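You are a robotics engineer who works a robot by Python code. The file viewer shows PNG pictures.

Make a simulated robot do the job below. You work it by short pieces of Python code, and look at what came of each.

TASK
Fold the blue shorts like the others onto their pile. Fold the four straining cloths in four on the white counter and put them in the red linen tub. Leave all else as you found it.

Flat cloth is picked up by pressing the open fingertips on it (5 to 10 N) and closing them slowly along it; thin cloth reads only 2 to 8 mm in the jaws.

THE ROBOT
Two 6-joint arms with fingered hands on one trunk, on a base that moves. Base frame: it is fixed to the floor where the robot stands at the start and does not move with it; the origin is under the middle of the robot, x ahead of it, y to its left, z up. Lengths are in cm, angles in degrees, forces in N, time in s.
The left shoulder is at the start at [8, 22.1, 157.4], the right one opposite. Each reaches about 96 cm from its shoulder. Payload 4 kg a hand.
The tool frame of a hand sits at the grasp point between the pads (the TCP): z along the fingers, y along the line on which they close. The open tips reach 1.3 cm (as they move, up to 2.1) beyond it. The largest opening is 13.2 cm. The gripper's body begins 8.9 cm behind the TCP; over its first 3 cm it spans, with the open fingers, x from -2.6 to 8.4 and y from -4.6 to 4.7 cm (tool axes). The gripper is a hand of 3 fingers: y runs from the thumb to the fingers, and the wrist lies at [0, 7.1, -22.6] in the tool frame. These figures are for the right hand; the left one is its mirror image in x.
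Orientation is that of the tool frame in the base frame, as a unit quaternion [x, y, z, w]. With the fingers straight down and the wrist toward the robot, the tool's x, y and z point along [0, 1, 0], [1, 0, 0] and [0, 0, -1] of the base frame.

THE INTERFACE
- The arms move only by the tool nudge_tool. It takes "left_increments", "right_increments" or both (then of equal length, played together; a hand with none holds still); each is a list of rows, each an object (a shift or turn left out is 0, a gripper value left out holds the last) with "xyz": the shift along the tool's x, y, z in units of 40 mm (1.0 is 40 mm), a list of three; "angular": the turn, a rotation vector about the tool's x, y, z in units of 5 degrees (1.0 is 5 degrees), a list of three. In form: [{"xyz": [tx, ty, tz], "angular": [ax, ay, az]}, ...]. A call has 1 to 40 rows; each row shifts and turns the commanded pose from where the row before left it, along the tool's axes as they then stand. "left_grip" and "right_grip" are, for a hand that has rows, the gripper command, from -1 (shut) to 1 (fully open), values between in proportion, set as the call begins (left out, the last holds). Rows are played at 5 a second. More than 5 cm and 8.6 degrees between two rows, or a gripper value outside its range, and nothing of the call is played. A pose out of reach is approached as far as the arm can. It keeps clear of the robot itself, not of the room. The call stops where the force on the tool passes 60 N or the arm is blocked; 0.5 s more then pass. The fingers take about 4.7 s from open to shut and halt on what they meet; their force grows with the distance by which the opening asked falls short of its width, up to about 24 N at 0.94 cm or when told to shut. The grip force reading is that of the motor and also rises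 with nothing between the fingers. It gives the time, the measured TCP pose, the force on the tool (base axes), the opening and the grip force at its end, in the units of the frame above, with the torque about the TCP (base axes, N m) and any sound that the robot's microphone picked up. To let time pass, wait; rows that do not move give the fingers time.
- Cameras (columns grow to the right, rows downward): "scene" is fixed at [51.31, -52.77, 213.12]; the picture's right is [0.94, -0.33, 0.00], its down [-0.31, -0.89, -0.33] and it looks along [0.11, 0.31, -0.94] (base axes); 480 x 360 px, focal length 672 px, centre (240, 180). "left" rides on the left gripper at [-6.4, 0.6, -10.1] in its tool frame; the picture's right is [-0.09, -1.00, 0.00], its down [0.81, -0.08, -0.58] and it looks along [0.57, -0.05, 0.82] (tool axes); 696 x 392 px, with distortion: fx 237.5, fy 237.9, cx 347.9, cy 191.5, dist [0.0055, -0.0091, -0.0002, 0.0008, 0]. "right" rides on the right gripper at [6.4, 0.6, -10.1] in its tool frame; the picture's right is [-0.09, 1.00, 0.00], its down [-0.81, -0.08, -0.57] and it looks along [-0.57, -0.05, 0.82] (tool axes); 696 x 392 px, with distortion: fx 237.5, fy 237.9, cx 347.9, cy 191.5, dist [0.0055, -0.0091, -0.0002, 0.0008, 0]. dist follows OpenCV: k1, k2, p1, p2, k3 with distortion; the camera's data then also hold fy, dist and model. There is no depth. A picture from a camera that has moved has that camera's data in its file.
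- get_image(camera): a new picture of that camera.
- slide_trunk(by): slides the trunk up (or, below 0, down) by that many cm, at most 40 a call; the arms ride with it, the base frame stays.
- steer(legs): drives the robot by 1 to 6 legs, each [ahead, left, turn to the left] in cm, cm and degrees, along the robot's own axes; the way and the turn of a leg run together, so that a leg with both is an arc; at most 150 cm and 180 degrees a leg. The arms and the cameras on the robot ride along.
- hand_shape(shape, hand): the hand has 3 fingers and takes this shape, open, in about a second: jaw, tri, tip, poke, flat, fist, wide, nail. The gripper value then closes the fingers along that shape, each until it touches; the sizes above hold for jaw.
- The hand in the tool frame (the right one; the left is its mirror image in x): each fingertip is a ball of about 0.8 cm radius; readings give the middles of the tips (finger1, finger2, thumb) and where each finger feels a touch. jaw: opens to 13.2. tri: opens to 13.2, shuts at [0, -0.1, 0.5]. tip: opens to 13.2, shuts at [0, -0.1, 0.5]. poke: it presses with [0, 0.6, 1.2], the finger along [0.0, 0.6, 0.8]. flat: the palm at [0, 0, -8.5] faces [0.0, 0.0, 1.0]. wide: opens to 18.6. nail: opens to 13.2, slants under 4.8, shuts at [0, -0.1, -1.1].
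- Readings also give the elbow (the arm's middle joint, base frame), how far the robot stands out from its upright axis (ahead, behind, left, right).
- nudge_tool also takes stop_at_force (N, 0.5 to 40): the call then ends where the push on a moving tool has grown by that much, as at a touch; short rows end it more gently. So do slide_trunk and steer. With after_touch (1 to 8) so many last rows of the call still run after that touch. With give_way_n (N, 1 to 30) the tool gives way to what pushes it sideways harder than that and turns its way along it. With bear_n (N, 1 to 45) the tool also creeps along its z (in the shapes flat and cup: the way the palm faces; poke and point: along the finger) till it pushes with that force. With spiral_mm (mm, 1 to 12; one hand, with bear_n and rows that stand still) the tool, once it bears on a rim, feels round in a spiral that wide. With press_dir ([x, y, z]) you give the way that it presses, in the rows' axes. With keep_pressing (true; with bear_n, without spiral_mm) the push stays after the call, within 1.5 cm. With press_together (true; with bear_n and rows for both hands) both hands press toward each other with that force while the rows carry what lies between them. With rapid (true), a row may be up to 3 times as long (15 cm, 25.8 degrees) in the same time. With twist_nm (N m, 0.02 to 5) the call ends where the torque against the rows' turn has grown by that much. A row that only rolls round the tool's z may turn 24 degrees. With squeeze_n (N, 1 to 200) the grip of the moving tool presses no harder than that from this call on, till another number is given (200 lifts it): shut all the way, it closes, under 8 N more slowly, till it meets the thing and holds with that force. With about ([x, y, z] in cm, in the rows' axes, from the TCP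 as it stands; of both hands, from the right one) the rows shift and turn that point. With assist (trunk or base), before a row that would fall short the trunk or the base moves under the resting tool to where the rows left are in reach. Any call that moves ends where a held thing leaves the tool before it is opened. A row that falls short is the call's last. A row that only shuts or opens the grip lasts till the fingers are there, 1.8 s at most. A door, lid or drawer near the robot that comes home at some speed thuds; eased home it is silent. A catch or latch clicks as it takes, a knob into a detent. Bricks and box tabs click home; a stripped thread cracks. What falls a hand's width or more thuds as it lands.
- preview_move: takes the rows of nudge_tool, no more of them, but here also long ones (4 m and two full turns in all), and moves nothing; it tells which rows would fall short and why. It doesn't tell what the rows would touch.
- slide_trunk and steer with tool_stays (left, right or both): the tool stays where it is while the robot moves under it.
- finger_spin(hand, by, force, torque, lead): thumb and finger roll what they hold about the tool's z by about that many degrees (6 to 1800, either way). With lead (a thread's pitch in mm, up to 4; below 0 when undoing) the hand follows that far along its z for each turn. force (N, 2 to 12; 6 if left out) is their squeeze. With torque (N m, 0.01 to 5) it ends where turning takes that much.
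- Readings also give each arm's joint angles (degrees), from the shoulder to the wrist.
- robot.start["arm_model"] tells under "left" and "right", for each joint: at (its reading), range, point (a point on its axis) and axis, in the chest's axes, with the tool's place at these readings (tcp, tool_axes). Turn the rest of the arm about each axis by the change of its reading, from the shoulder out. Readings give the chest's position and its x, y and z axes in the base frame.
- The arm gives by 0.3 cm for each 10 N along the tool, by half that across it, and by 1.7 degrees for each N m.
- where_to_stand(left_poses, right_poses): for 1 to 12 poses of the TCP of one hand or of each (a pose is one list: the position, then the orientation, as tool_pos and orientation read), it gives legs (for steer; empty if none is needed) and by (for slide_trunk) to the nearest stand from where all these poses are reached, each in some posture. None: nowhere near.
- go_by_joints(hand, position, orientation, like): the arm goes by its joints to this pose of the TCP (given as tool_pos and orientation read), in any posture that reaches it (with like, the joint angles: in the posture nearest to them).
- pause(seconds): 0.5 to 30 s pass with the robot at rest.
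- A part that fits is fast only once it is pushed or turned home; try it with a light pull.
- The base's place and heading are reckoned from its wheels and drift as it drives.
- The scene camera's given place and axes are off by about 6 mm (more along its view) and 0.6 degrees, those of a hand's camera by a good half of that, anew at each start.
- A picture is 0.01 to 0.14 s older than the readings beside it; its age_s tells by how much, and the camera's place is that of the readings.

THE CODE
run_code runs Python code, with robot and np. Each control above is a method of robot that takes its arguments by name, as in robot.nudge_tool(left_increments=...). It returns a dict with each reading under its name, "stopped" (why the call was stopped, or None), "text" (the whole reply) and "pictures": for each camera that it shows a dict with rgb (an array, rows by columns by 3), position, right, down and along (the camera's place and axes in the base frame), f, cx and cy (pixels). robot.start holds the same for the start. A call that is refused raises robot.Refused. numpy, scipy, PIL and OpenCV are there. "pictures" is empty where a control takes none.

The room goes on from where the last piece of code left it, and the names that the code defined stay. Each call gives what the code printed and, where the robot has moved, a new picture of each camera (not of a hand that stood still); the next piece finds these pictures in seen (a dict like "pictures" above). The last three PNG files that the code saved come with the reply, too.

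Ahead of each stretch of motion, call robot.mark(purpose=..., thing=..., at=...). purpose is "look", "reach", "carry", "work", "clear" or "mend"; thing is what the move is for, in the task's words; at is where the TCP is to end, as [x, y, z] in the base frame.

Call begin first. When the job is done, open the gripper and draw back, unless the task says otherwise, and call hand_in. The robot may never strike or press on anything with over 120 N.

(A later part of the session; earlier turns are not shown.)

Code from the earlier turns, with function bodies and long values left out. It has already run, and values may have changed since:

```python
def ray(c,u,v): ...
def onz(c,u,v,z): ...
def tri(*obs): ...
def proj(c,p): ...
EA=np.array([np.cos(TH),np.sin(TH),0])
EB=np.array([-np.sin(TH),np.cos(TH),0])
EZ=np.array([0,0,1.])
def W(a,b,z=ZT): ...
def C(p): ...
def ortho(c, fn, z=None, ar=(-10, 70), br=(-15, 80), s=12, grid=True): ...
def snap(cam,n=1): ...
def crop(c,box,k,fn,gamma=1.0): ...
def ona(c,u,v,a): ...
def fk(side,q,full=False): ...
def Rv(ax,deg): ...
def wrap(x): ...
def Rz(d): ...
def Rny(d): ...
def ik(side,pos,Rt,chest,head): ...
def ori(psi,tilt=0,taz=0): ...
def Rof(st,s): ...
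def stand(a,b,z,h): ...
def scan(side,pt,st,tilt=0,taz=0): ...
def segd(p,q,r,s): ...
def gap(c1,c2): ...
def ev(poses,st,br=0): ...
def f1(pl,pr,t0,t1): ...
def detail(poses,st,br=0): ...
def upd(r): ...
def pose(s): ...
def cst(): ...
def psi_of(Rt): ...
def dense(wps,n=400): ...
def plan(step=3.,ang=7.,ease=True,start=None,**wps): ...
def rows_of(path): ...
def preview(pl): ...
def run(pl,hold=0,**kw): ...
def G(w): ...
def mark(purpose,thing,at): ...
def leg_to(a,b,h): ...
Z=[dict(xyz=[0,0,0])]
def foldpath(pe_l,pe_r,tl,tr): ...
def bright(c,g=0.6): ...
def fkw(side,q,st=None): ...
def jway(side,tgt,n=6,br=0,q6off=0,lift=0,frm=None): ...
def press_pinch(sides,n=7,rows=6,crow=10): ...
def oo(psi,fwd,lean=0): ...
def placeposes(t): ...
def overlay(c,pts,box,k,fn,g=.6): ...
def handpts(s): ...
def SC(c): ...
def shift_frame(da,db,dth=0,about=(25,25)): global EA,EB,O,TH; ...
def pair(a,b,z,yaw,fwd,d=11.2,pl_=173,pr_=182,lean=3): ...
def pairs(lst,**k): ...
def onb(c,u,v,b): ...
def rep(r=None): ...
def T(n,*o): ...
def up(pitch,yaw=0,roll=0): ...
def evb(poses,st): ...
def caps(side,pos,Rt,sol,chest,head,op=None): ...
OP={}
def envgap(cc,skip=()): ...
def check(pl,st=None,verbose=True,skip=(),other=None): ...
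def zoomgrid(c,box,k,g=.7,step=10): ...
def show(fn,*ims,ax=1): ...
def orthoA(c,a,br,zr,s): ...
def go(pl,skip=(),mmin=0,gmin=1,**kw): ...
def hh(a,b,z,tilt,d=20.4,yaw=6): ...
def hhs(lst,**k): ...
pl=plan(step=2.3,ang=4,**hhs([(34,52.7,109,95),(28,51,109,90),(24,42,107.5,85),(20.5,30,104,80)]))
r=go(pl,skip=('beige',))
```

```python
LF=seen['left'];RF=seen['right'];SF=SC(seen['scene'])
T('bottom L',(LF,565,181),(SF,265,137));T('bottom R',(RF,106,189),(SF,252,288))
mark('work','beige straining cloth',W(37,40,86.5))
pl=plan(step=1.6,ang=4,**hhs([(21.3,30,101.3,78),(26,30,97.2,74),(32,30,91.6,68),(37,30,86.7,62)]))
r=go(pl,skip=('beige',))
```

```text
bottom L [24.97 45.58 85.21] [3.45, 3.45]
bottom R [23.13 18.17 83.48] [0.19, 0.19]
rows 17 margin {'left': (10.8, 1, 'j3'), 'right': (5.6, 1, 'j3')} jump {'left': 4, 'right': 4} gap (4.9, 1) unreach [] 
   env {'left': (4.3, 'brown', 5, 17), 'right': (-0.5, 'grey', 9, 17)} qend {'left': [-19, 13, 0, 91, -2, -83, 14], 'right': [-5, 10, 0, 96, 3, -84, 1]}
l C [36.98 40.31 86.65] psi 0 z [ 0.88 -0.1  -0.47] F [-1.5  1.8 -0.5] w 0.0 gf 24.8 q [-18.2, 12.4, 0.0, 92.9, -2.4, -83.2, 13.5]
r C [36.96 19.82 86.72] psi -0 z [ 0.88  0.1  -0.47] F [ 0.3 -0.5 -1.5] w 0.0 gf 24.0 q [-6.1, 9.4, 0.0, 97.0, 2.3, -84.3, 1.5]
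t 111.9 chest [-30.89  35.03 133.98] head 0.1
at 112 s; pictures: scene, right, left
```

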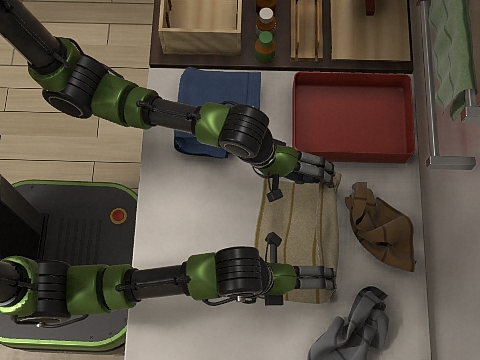

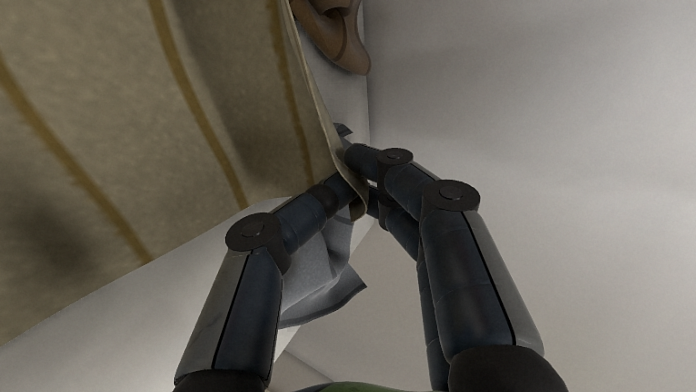

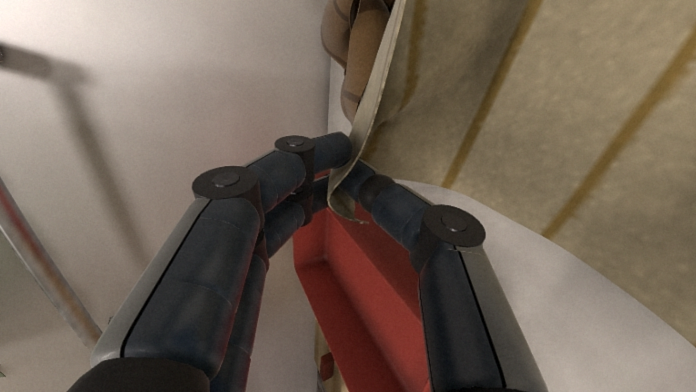

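```python
SG=SC(seen['scene'])
show('a.png',ortho(bright(SG),None,z=78.4,ar=(15,50),br=(10,50),s=22))
```

```text
at 112 s; pictures: a.png
```

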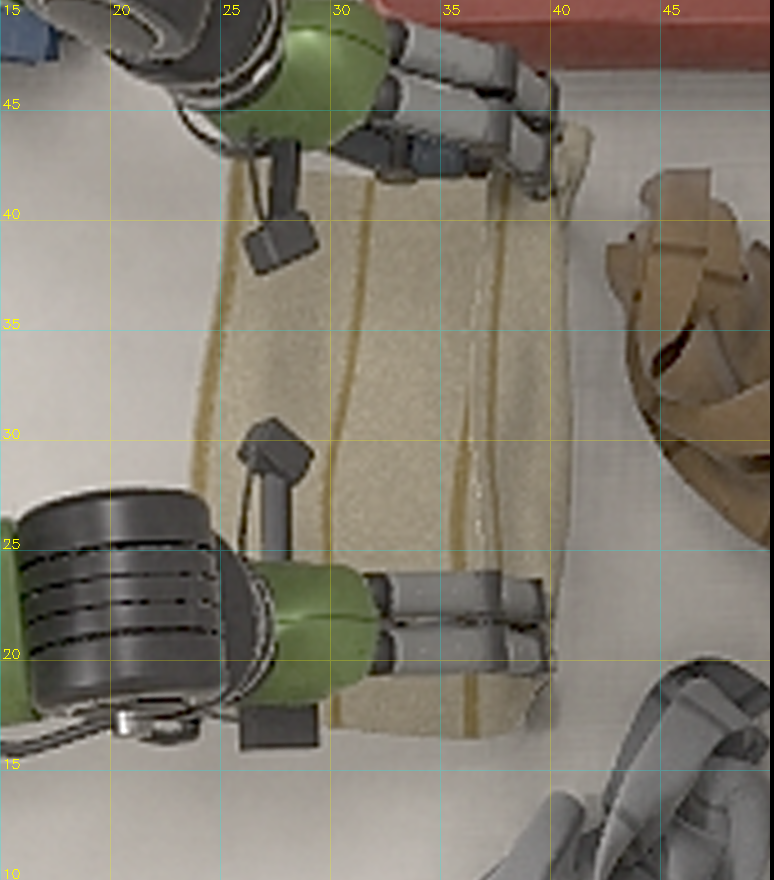

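```python
def hh2(aL,aR,b,z,tilt,d=20.4,yaw=6): return hh(aL,b,z,tilt,d,yaw)[0],hh(aR,b,z,tilt,d,yaw)[1]
def hh2s(lst,**k):
    x=[hh2(*w,**k) for w in lst];return dict(left=[p[0] for p in x],right=[p[1] for p in x])
mark('work','beige straining cloth',W(27,40,80.7))
pl=plan(step=1.3,ang=3,**hh2s([(34,33.5,30,86.2,58),(29.8,28.7,29.9,83.8,52),(27,25.6,29.9,80.8,48)]))
r=go(pl,skip=('beige','grey'))
```

```text
rows 12 margin {'left': (20.8, 11, 'j5'), 'right': (19.3, 11, 'j5')} jump {'left': 2, 'right': 2} gap (4.9, 3) unreach [] 
   env {'left': (0.8, 'table', 9, 12), 'right': (0.8, 'table', 9, 12)} qend {'left': [-21, 5, 0, 98, 1, -94, 17], 'right': [-6, -1, 0, 105, 4, -96, 3]}
l C [26.99 40.12 80.72] psi 0 z [ 0.74 -0.11 -0.67] F [-1.   1.3 -0.1] w 0.0 gf 24.2 q [-20.8, 4.3, 0.0, 99.1, 1.6, -94.3, 17.1]
r C [25.62 19.75 80.8 ] psi -0 z [ 0.74  0.11 -0.66] F [-0.1 -0.3 -1. ] w 0.0 gf 23.9 q [-6.9, -1.4, 0.0, 105.6, 3.8, -95.5, 3.2]
t 114.9 chest [-30.97  35.05 133.99] head 0.1
at 115 s; pictures: scene, right, left
```

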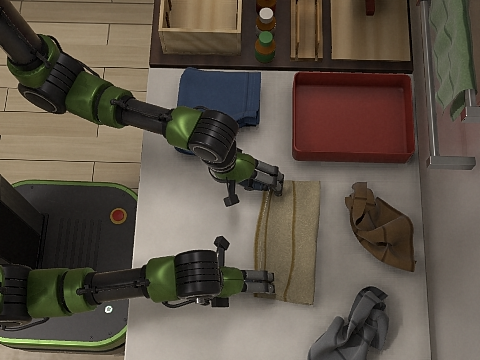

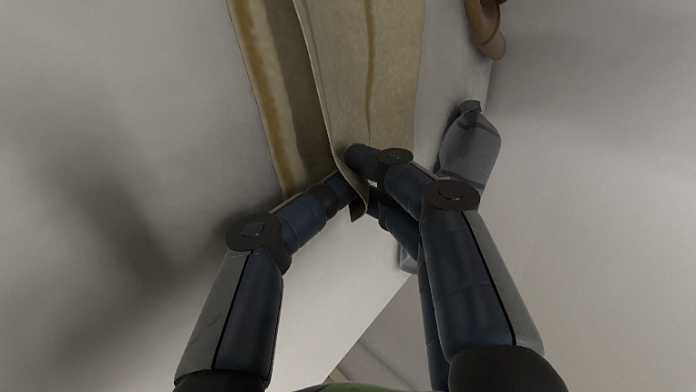

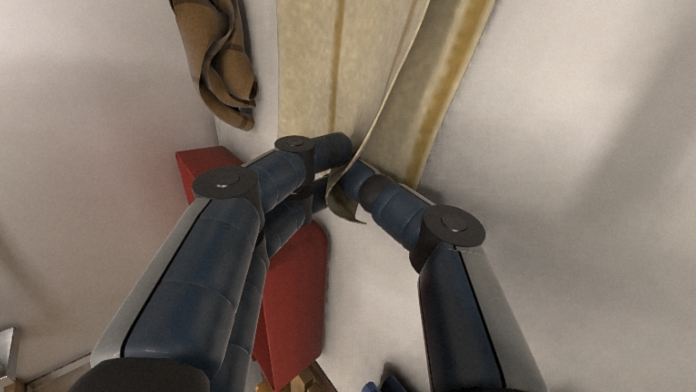

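```python
SH=SC(seen['scene']);LH=seen['left'];RH=seen['right']
show('a.png',ortho(bright(SH),None,z=78.5,ar=(18,42),br=(12,48),s=22),ortho(bright(LH),None,z=78.4,ar=(18,42),br=(12,48),s=22))
print('R bottom edge',[C(onz(RH,*uv,78.4)) for uv in[(284,200),(260,130),(228,5)]])
print('L bottom edge',[C(onz(LH,*uv,78.4)) for uv in[(417,188),(450,100),(496,2)]])
```

```text
R bottom edge [array([23.27, 19.15, 78.4 ]), array([23.01, 22.84, 78.4 ]), array([23.07, 27.21, 78.4 ])]
L bottom edge [array([24.47, 40.06, 78.4 ]), array([24.07, 35.87, 78.4 ]), array([23.47, 32.75, 78.4 ])]
at 115 s; pictures: a.png
```

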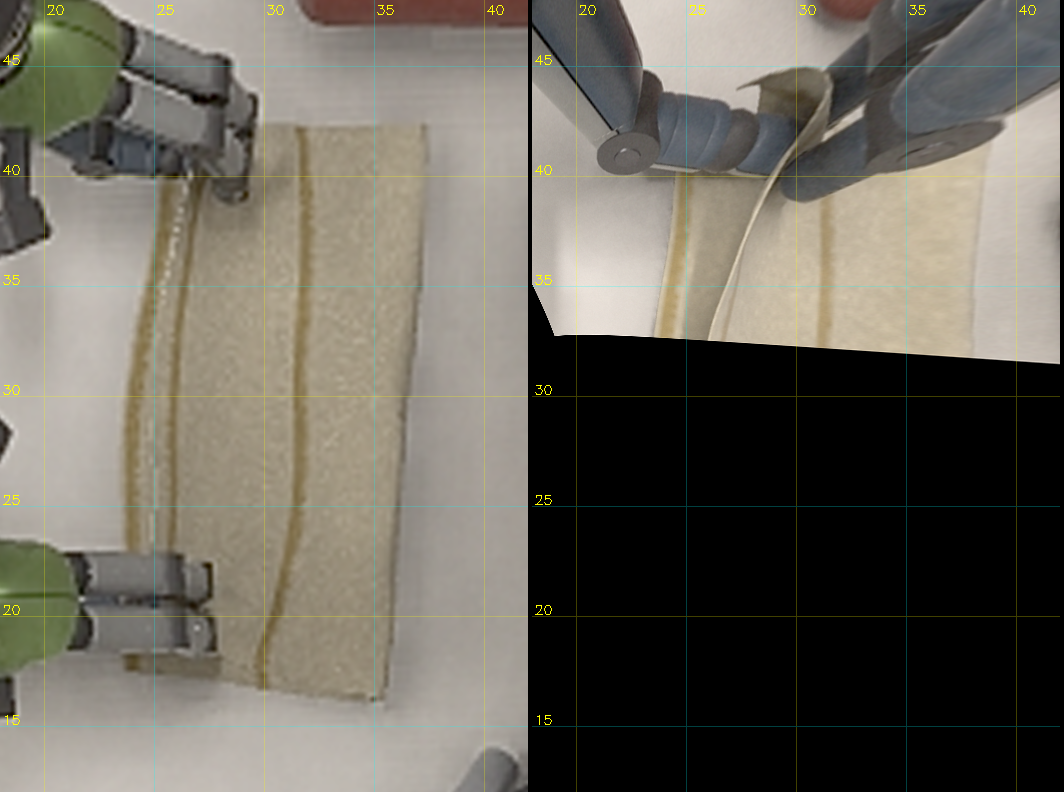

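```python
for s,psi in(('left',98),('right',-92)):
    for t in(30,45,60):
        print(s,t);detail([{s:(W(a,b,z),ori(p,tt,90))} for a,b,z,p,tt in[(31.2,41,79.5,psi,0),(30.4,30,88,psi-5,t/2),(29.8,21,81,psi-10,t),(29.5,15,80.3,psi-10,0)]],cst())
```

```text
left 30
 l q=[-10  26  70  38 -83 108] m=32
 l q=[-26  37  68  22 -91 122] m=24
left out of reach 
 l q=[-34  49  31  38 -63 109] m=16
left 45
 l q=[-10  26  70  38 -83 108] m=32
 l q=[-29  40  63  14 -92 123] m=23
left out of reach 
 l q=[-34  49  31  38 -63 109] m=16
left 60
 l q=[-10  26  70  38 -83 108] m=32
 l q=[-31  43  57   8 -92 125] m=23
left out of reach 
 l q=[-34  49  31  38 -63 109] m=16
right 30
 r q=[-21  33  58  38 -76 109] m=39
 r q=[ -4  25  82  54 -91 112] m=24
 r q=[ 10  23  66  70 -92  95] m=23
 r q=[  6  22  78  40 -93 101] m=22
right 45
 r q=[-21  33  58  38 -76 109] m=39
 r q=[ -2  24  80  62 -90 109] m=25
 r q=[ 14  27  51  83 -95  86] m=20
 r q=[  6  22  78  40 -93 101] m=22
right 60
 r q=[-21  33  58  38 -76 109] m=39
 r q=[  1  24  77  70 -90 105] m=25
 r q=[  16   41   16   93 -102   68] m=1
 r q=[  6  22  78  40 -93 101] m=22
at 115 s; pictures: none, as the robot has not moved
```

```python
pl=plan(step=.7,**hh2s([(26.4,25.0,29.9,80.7,48)]));r=run(pl)
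mark('clear','beige straining cloth',W(22,40,84))
OP.update(left=2,right=2)
pl=plan(step=1.0,ang=3,**hh2s([(26.1,24.7,29.9,81.1,48),(23.5,22.1,29.9,81.5,47),(21.5,20.3,30,84,44)]))
rr={s:rows_of(p) for s,p in pl.items()}
r=upd(robot.nudge_tool(left_increments=Z*1+rr['left'],right_increments=Z*1+rr['right'],left_grip=G(2),right_grip=G(2)));rep(r)
SI=SC(snap('scene'))
show('a.png',ortho(bright(SI),None,z=78.5,ar=(18,42),br=(12,48),s=22))
```

```text
l C [26.43 40.12 80.74] psi 0 z [ 0.74 -0.11 -0.67] F [-0.9  1.4 -0.4] w 0.0 gf 23.8 q [-21.1, 3.5, 0.0, 100.1, 1.6, -94.5, 17.3]
r C [25.01 19.71 80.67] psi -0 z [ 0.74  0.11 -0.67] F [ 0.  -0.1 -1.4] w 0.0 gf 24.2 q [-7.0, -2.1, 0.0, 106.3, 3.8, -96.1, 3.2]
t 115.8 chest [-30.95  35.04 133.98] head 0.1
l C [21.43 40.14 83.97] psi -0 z [ 0.69 -0.1  -0.71] F [-1.   1.1 -0.5] w 1.99 gf 0.0 q [-23.4, -0.4, 0.0, 111.2, 2.3, -105.1, 20.2]
r C [20.26 19.78 83.99] psi 0 z [ 0.69  0.1  -0.72] F [-0.4 -0.1 -1.2] w 2.11 gf 0.0 q [-8.1, -5.9, 0.0, 117.1, 3.8, -106.7, 5.1]
t 118.8 chest [-30.99  35.04 133.98] head 0.1
at 119 s; pictures: scene, right, left, a.png
```

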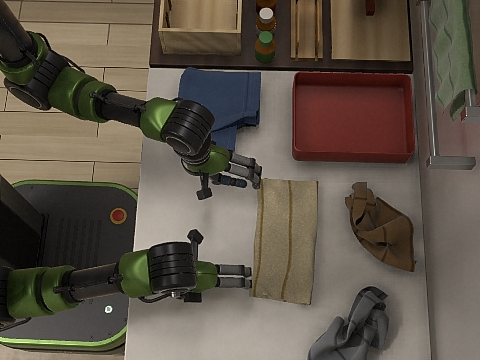

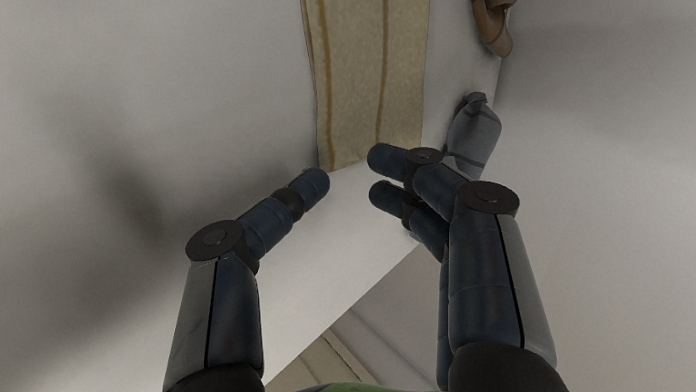

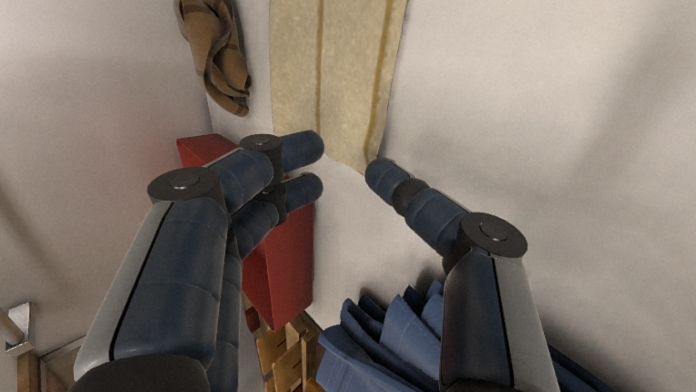

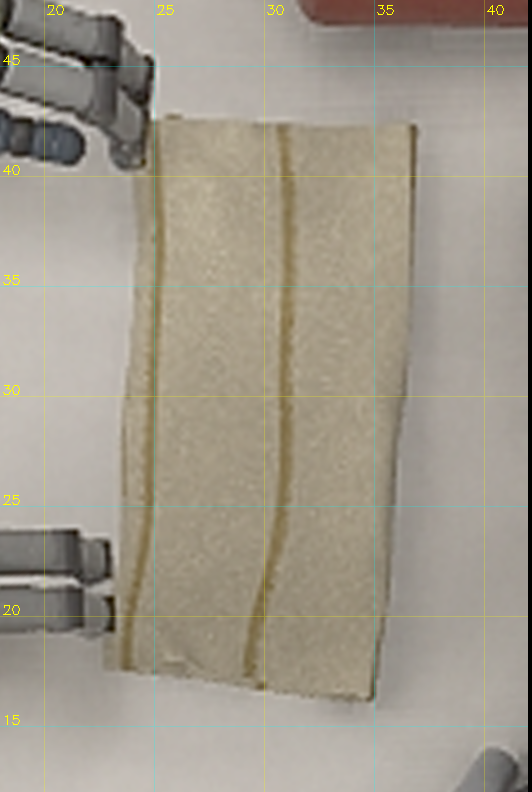

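```python
LI=seen['left'];RI=seen['right']
print([C(onz(RI,*uv,78.4)) for uv in[(320,172),(335,171),(365,162)]],[C(onz(LI,*uv,78.4)) for uv in[(364,176),(330,161)]])
OP.update(left=3,right=3)
lw=[(W(21,46,91),ori(20,38,0)),(W(21,53,95),ori(50,25,0)),(W(21,57,96),ori(80,15,0)),(W(21,58,96),ori(95,10,0))]
rw=[(W(22,22,87),ori(-15,42,0)),(W(26,28,88.5),ori(-45,28,0)),(W(29,36,87),ori(-75,10,0)),(W(29.9,40.9,83.5),ori(-91))]
pl=plan(step=2.5,ang=7,left=lw,right=rw)
mark('reach','beige straining cloth',W(29.9,40.9,79.6))
r=go(pl,skip=('beige',),left_grip=G(3),right_grip=G(3))
```

```text
[array([22.48, 18.03, 78.4 ]), array([23.91, 17.58, 78.4 ]), array([27.36, 17.15, 78.4 ])] [array([24.74, 42.8 , 78.4 ]), array([28.72, 42.9 , 78.4 ])]
rows 18 margin {'left': (-13.1, 9, 'j5'), 'right': (1.3, 7, 'j5')} jump {'left': 6, 'right': 8} gap (4.9, 0) unreach [] 
   env {'left': (3.2, 'pile', 9, 3), 'right': (2.2, 'tubN', 9, 18)} qend {'left': [11, 13, 0, 118, 48, -116, 108], 'right': [-21, 31, 0, 68, 37, -83, 113]}
NOT RUN
at 119 s; pictures: none, as the robot has not moved
```

```python
lw=jway('left',(W(24,58,92),ori(100,25,0)),n=4,lift=3)
for p,Rt in lw: print(C(p),round(psi_of(Rt)))
rw=[(W(23,22,86.5),ori(-18,46,0)),(W(27,28,88),ori(-47,31,0)),(W(29.3,36,87),ori(-75,11,0)),(W(29.9,40.9,83.5),ori(-91))]
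pl=plan(step=2.5,ang=7,left=lw,right=rw)
r=go(pl,skip=('beige',),left_grip=G(3),right_grip=G(3))
```

```text
[23.91 45.23 88.12] 34
[24.97 50.22 90.8 ] 61
[24.9  54.51 91.81] 81
[24. 58. 92.] 99
rows 19 margin {'left': (8.6, 6, 'j5'), 'right': (7.1, 7, 'j5')} jump {'left': 5, 'right': 7} gap (4.9, 0) unreach [] 
   env {'left': (2.2, 'pile', 9, 4), 'right': (2.2, 'tubN', 9, 19)} qend {'left': [12, 4, 0, 118, 45, -96, 95], 'right': [-21, 31, 0, 68, 37, -83, 113]}
l C [24.07 58.07 91.92] psi 99 z [ 0.42 -0.   -0.91] F [-0.6  0.3  0. ] w 2.92 gf 0.0 q [12.4, 3.9, 0.0, 118.6, 45.6, -96.5, 95.0]
r C [30.02 40.92 83.64] psi -91 z [ 0.01  0.   -1.  ] F [ 1.2 -0.4 -0.3] w 3.04 gf 0.0 q [-21.6, 30.7, 0.0, 70.0, 36.7, -84.0, 113.9]
t 124.0 chest [-30.86  35.16 133.98] head 0.1
at 124 s; pictures: scene, right, left
```

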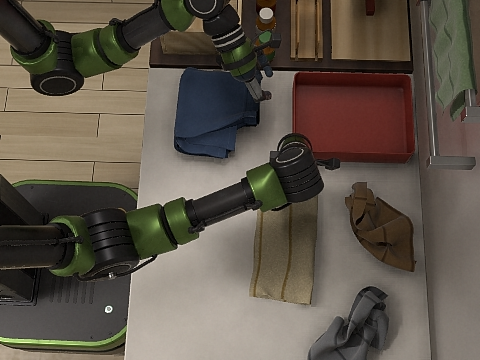

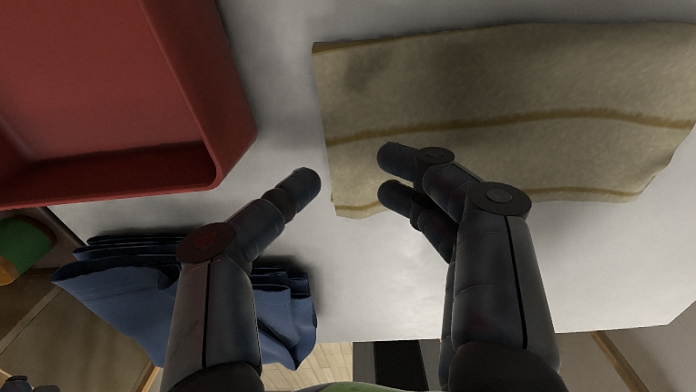

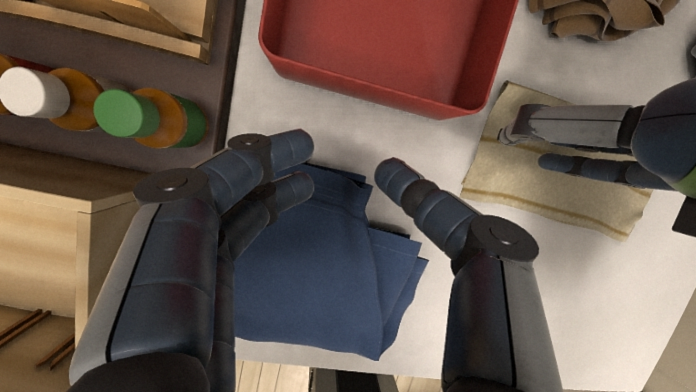

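```python
RJ=seen['right'];LJ=seen['left']
c1,c2=C(onz(RJ,313,42,78.6)),C(onz(RJ,337,215,78.5));print(c1,c2,C(onz(RJ,645,203,78.5)))
mid=(c1+c2)/2;print(mid)
ga,gb=mid[0],mid[1]-1.9
pl=plan(step=1.5,right=[(W(ga,gb,80.3),ori(-90))])
r=go(pl,skip=('beige',),stop_at_force=6)
mark('work','beige straining cloth',W(ga,gb,79.5))
r=press_pinch(['right'],n=7,rows=5,crow=3)
```

```text
[35.98 42.26 78.6 ] [23.66 42.62 78.5 ] [22.22 17.49 78.5 ]
[29.82 42.44 78.55]
rows 4 margin {'right': (32.0, 1, 'j5')} jump {'right': 2} gap (8.3, 0) unreach [] 
   env {'right': (0.7, 'table', 5, 4)} qend {'right': [-21, 31, 0, 64, 38, -80, 109]}
l C [24.06 58.07 91.92] psi 99 z [ 0.42 -0.   -0.91] F [-0.8  0.4 -0.1] w 2.92 gf 0.0 q [12.4, 3.9, 0.0, 118.6, 45.6, -96.5, 95.0]
r C [29.73 40.53 80.35] psi -90 z [ 0.  0. -1.] F [ 0.5 -0.7  0.1] w 3.04 gf 0.0 q [-21.4, 30.0, 0.0, 65.7, 37.2, -80.6, 110.3]
t 126.0 chest [-30.87  35.16 133.98] head 0.1
!! right_touch: [-, -, [0.41, -2.59, 1.51]]
l C [23.98 58.09 91.99] psi 99 z [ 0.42 -0.   -0.91] F [-0.8  0.4 -0.2] w 2.92 gf 0.1 q [12.4, 4.0, 0.0, 118.5, 45.6, -96.6, 94.9]
r C [29.77 40.52 79.45] psi -90 z [-0. -0. -1.] F [-1.5 -2.2 10.4] w 3.08 gf 0.1 q [-21.4, 30.7, 0.0, 63.1, 37.3, -79.4, 109.3]
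t 127.5 chest [-31.02  35.12 134.  ] head 0.1
l C [24.01 58.12 91.99] psi 99 z [ 0.42 -0.   -0.91] F [-0.8  0.1 -0.4] w 2.92 gf 0.0 q [12.5, 4.0, 0.0, 118.6, 45.6, -96.6, 95.0]
r C [29.86 40.58 79.55] psi -90 z [-0.  0. -1.] F [ 0.5 -0.   7.8] w 0.0 gf 23.8 q [-21.3, 30.6, 0.0, 63.4, 37.6, -79.5, 109.2]
t 130.2 chest [-30.95  35.16 133.99] head 0.1
{'right': [[1.22, 0.54, 0.42], [-1.2, 0.54, 0.68], [0.0, -0.44, 0.44]]}
at 130 s; pictures: scene, right
```

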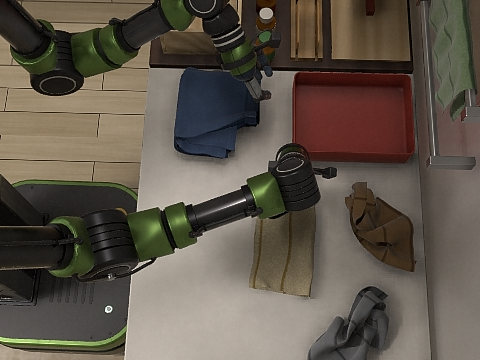

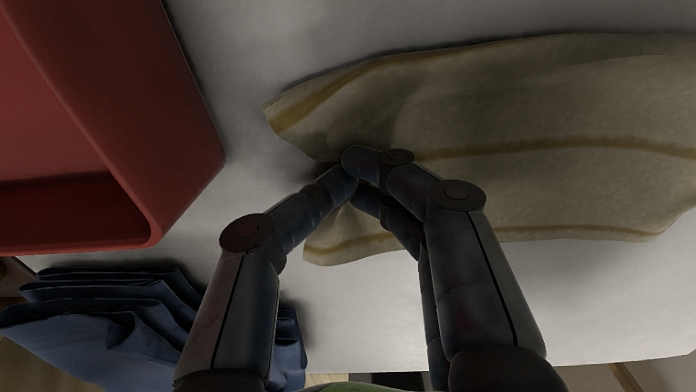

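```python
LK=snap('left');RK=seen['right']
show('a.png',zoomgrid(RK,(250,80,450,280),4,.45),zoomgrid(LK,(450,60,610,240),4,.7))
```

```text
at 130 s; pictures: a.png
```

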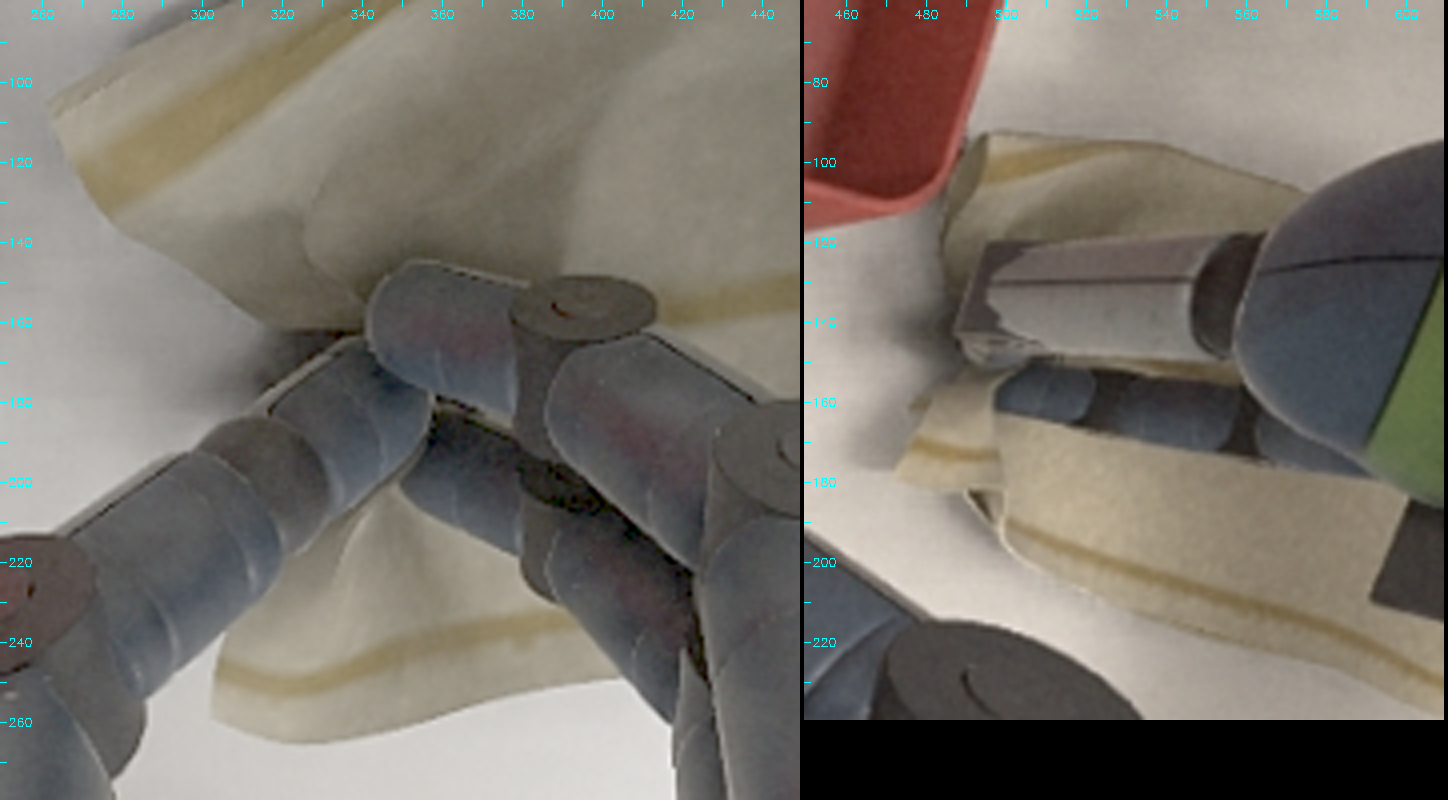

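```python
OP.update(right=0)
pl=plan(step=1.5,right=[(W(29.8,39.6,84),ori(-91,5,90))])
r=go(pl,skip=('beige','table'))
LK=snap('left');RK=snap('right')
show('a.png',zoomgrid(RK,(200,40,500,320),3,.45),zoomgrid(LK,(450,40,660,260),4,.7))
```

```text
rows 5 margin {'right': (30.6, 5, 'j5')} jump {'right': 3} gap (9.2, 0) unreach [] 
   env {'right': (1.5, 'tubR', 8, 1)} qend {'right': [-18, 29, 0, 72, 42, -84, 111]}
l C [24.04 58.11 91.98] psi 99 z [ 0.42 -0.   -0.91] F [-1.1  0.2 -0.4] w 2.92 gf 0.0 q [12.5, 4.0, 0.0, 118.7, 45.6, -96.6, 95.0]
r C [29.64 39.53 83.6 ] psi -91 z [-0.    0.09 -1.  ] F [-0.3 -0.3  0.2] w 0.0 gf 23.4 q [-18.5, 28.3, 0.0, 72.8, 42.2, -84.6, 111.4]
t 131.6 chest [-30.88  35.15 133.98] head 0.1
at 132 s; pictures: scene, right, a.png
```

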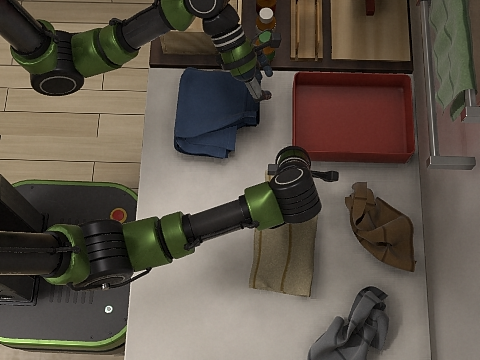

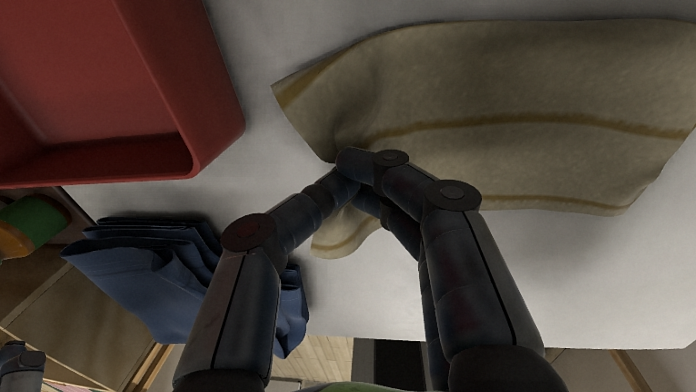

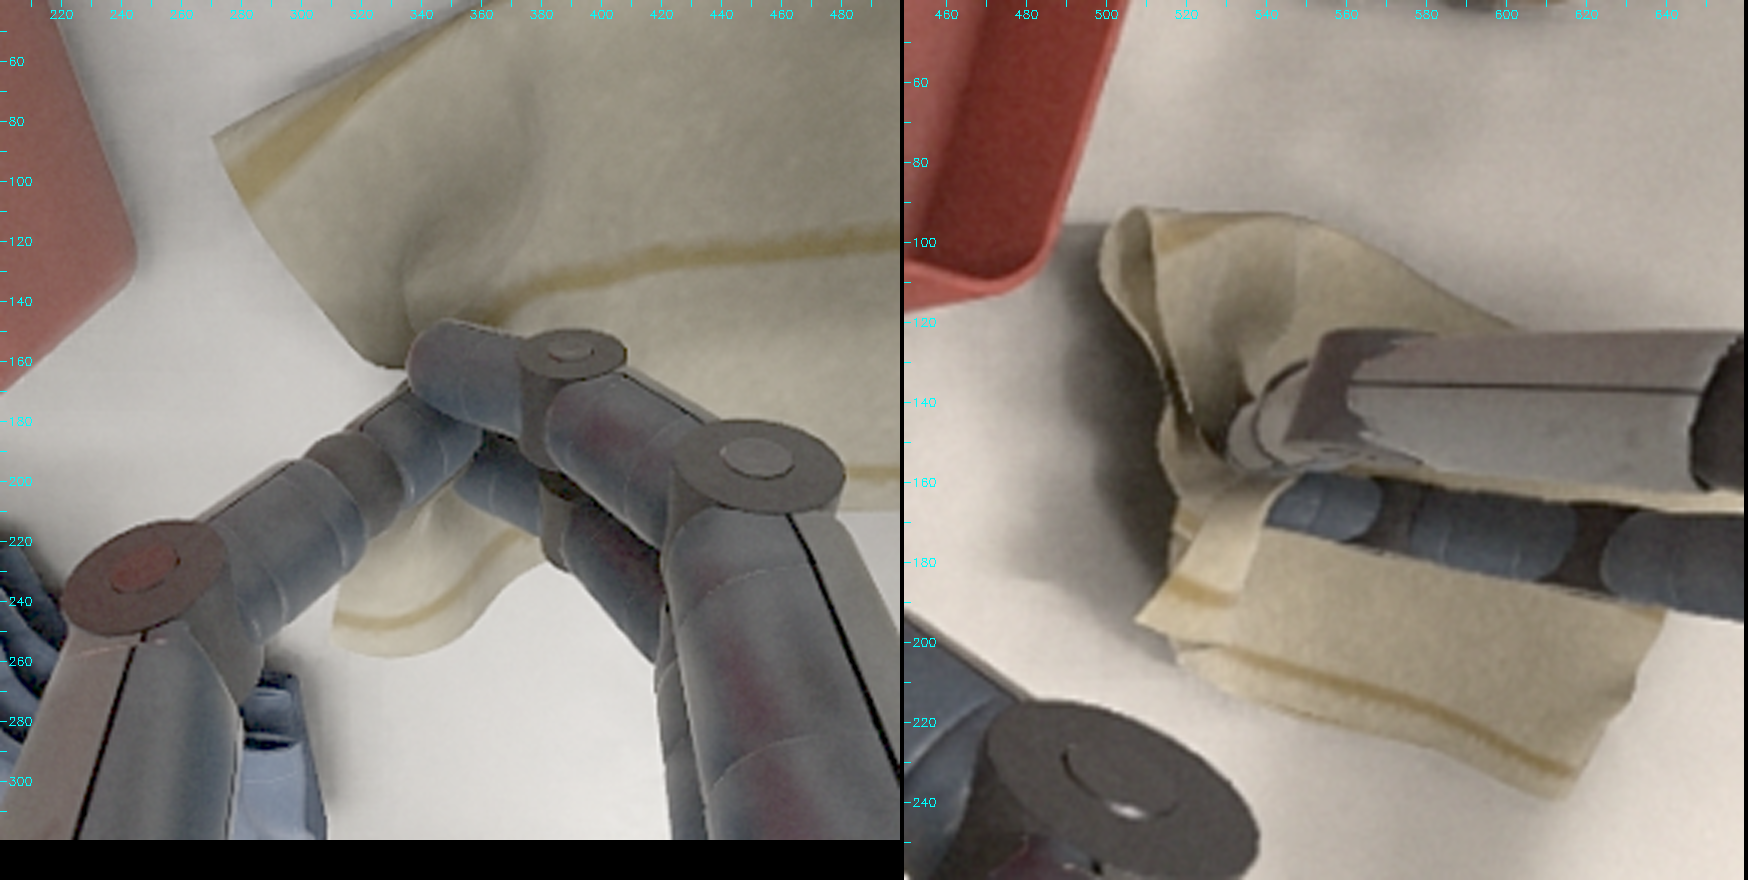

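```python
SK=SC(seen['scene']);print([C(onz(SK,*uv,78.4)) for uv in[(249.5,288),(310,297)]],[C(onz(RK,*uv,78.4)) for uv in[(625,213)]],C(onz(LK,520,205,78.4)))
pl=plan(step=1.6,ang=4,right=[(W(29.7,36.5,87.3),ori(-92,14,90)),(W(29.4,30.5,88.8),ori(-93,25,90))])
r=go(pl,skip=('beige','table'))
LK=snap('left');RK=snap('right')
show('a.png',zoomgrid(LK,(470,40,696,290),4,.7))
```

```text
[array([22.82, 19.21, 78.4 ]), array([34.96, 17.64, 78.4 ])] [array([22.55, 19.94, 78.4 ])] [24.29 35.13 78.4 ]
rows 9 margin {'right': (22.1, 9, 'j5')} jump {'right': 3} gap (10.5, 0) unreach [] 
   env {'right': (5.3, 'tubR', 9, 1)} qend {'right': [-1, 23, 0, 81, 65, -93, 106]}
l C [24.05 58.08 91.97] psi 99 z [ 0.42 -0.   -0.91] F [-0.9  0.3 -0.6] w 2.92 gf 0.0 q [12.5, 4.0, 0.0, 118.6, 45.6, -96.6, 95.0]
r C [29.47 30.48 88.85] psi -94 z [ 0.    0.42 -0.91] F [-0.   0.6 -0.5] w 0.0 gf 24.1 q [-2.0, 23.0, 0.0, 82.7, 64.6, -93.0, 107.2]
t 134.6 chest [-30.87  35.09 133.98] head 0.1
at 135 s; pictures: scene, right, a.png
```

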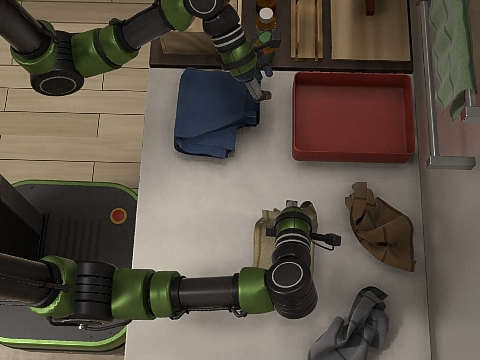

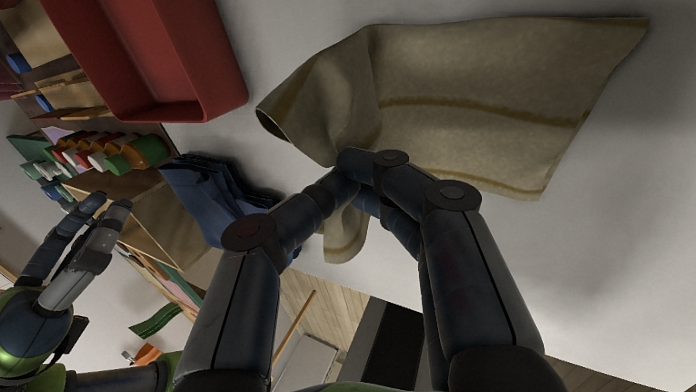

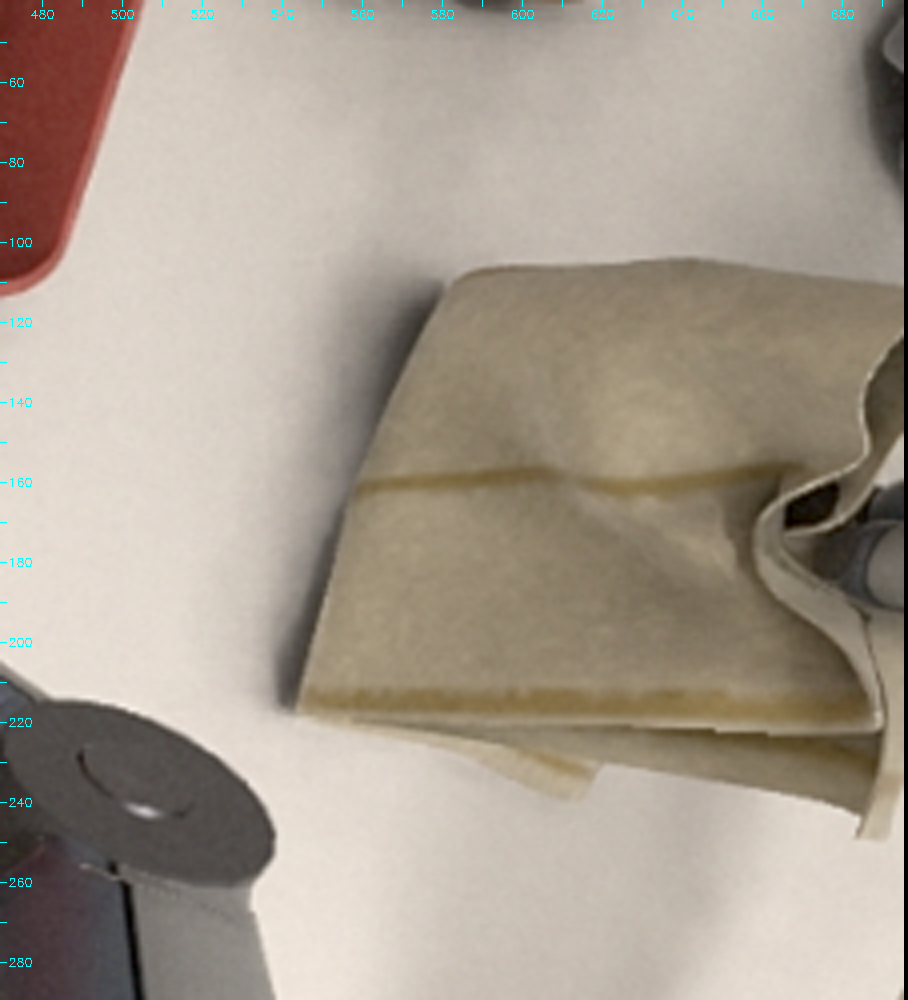

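```python
print([C(onz(RK,*uv,78.5)) for uv in[(650,18),(541,199)]])
pl=plan(step=1.4,ang=4,right=[(W(29.1,25.2,86.3),ori(-95,36,86)),(W(28.7,21.3,81.3),ori(-97,45,83))])
r=go(pl,skip=('beige','table'))
LK=snap('left');RK=snap('right');SK=SC(snap('scene'))
show('a.png',zoomgrid(LK,(470,60,696,270),4,.7),ortho(bright(SK),None,z=78.8,ar=(18,42),br=(10,40),s=24))
```

```text
[array([34.23, 17.94, 78.5 ]), array([22.67, 19.6 , 78.5 ])]
rows 11 margin {'right': (18.5, 11, 'j5')} jump {'right': 3} gap (19.4, 0) unreach [] 
   env {'right': (1.6, 'grey', 3, 11)} qend {'right': [15, 22, 0, 60, 84, -97, 81]}
l C [24.04 58.05 91.98] psi 99 z [ 0.42 -0.   -0.91] F [-1.1  0.3 -0.4] w 2.92 gf 0.1 q [12.5, 4.0, 0.0, 118.6, 45.6, -96.6, 95.0]
r C [28.68 21.33 81.25] psi -97 z [ 0.08  0.7  -0.71] F [ 0.8  0.5 -1.5] w 0.0 gf 24.1 q [14.0, 21.7, 0.0, 60.9, 84.0, -96.7, 81.9]
t 137.3 chest [-30.89  35.06 133.98] head 0.1
at 137 s; pictures: scene, right, a.png
```

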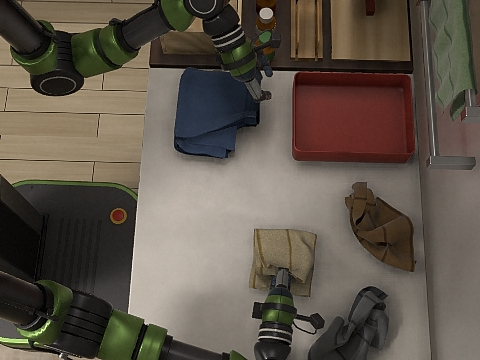

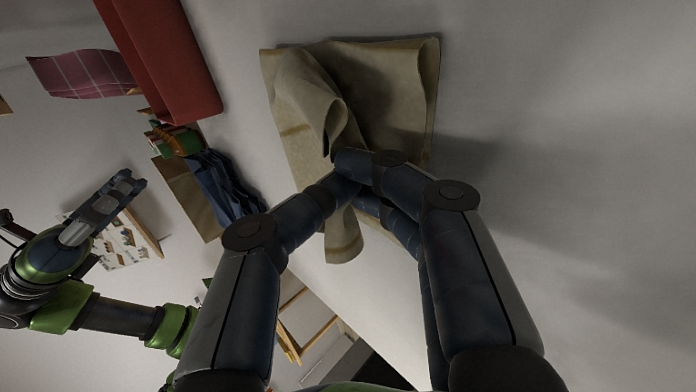

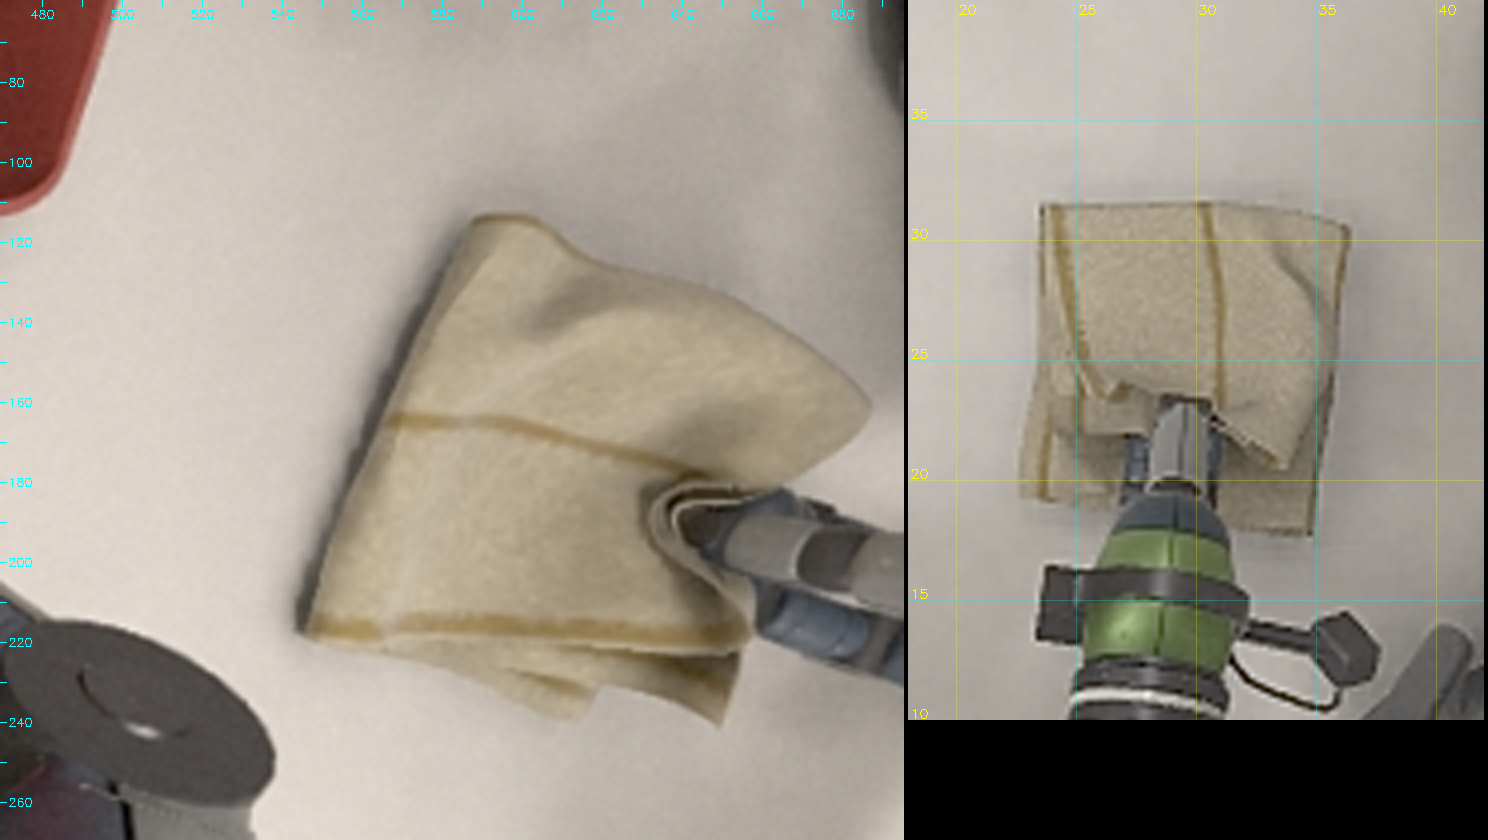

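```python
pl=plan(step=.8,right=[(W(28.6,20.5,81.2),ori(-97,45,83))]);r=run(pl)
OP.update(right=2.2)
mark('clear','beige straining cloth',W(27.5,13,86))
pl=plan(step=1.0,ang=4,right=[(W(28.5,19.8,81.3),ori(-97,33,83)),(W(28.2,17,81.0),ori(-97,18,83)),(W(27.9,14.3,81.2),ori(-97,10,83)),(W(27.5,12.5,86),ori(-97,10,83))])
r=go(pl,skip=('beige',),right_grip=G(2.2))
```

```text
l C [24.04 58.05 91.98] psi 99 z [ 0.42 -0.   -0.91] F [-1.1  0.3 -0.5] w 2.92 gf 0.1 q [12.5, 4.0, 0.0, 118.6, 45.6, -96.6, 95.0]
r C [28.6  20.54 81.21] psi -97 z [ 0.09  0.7  -0.7 ] F [ 0.6  1.3 -2. ] w 0.0 gf 24.0 q [15.0, 21.7, 0.0, 60.6, 84.3, -97.2, 81.4]
t 138.4 chest [-30.89  35.05 133.98] head 0.1
rows 17 margin {'right': (9.7, 17, 'j5')} jump {'right': 4} gap (31.0, 3) unreach [] 
   env {'right': (0.5, 'table', 7, 1)} qend {'right': [13, 21, 0, 86, 52, -105, 100]}
l C [24.05 58.05 91.98] psi 99 z [ 0.42 -0.   -0.91] F [-0.7  0.3 -0.4] w 2.92 gf 0.1 q [12.5, 4.0, 0.0, 118.6, 45.6, -96.6, 95.0]
r C [27.53 12.48 85.94] psi -97 z [ 0.03  0.18 -0.98] F [ 0.4  0.5 -0.3] w 2.34 gf 0.1 q [12.8, 20.5, 0.0, 87.2, 52.6, -105.6, 100.0]
t 142.3 chest [-30.89  35.06 133.98] head 0.1
at 142 s; pictures: scene, right
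```

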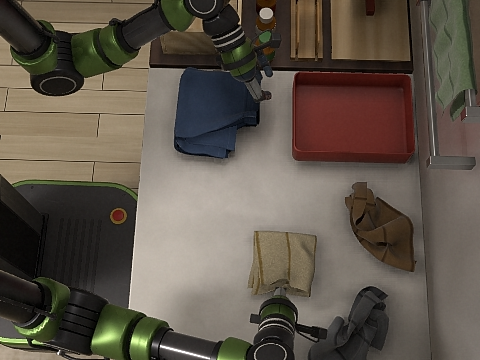

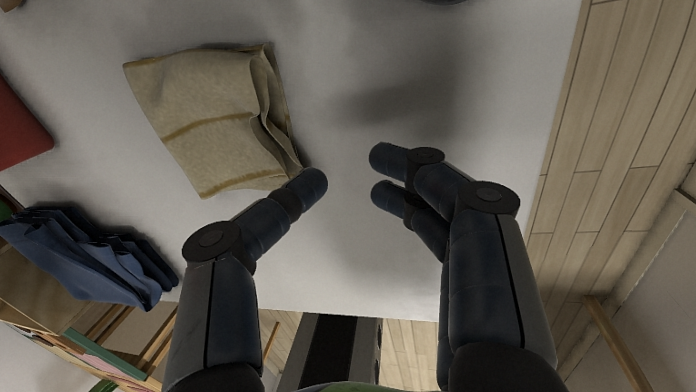

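```python
LM=snap('left');RM=seen['right'];SM=SC(seen['scene'])
show('a.png',zoomgrid(RM,(110,25,340,215),4,.5),ortho(bright(SM),None,z=79,ar=(18,42),br=(10,40),s=24))
show('b.png',zoomgrid(LM,(520,80,696,270),4,.7),ortho(bright(RM),None,z=79,ar=(18,42),br=(10,40),s=24))
```

```text
at 142 s; pictures: a.png, b.png
```

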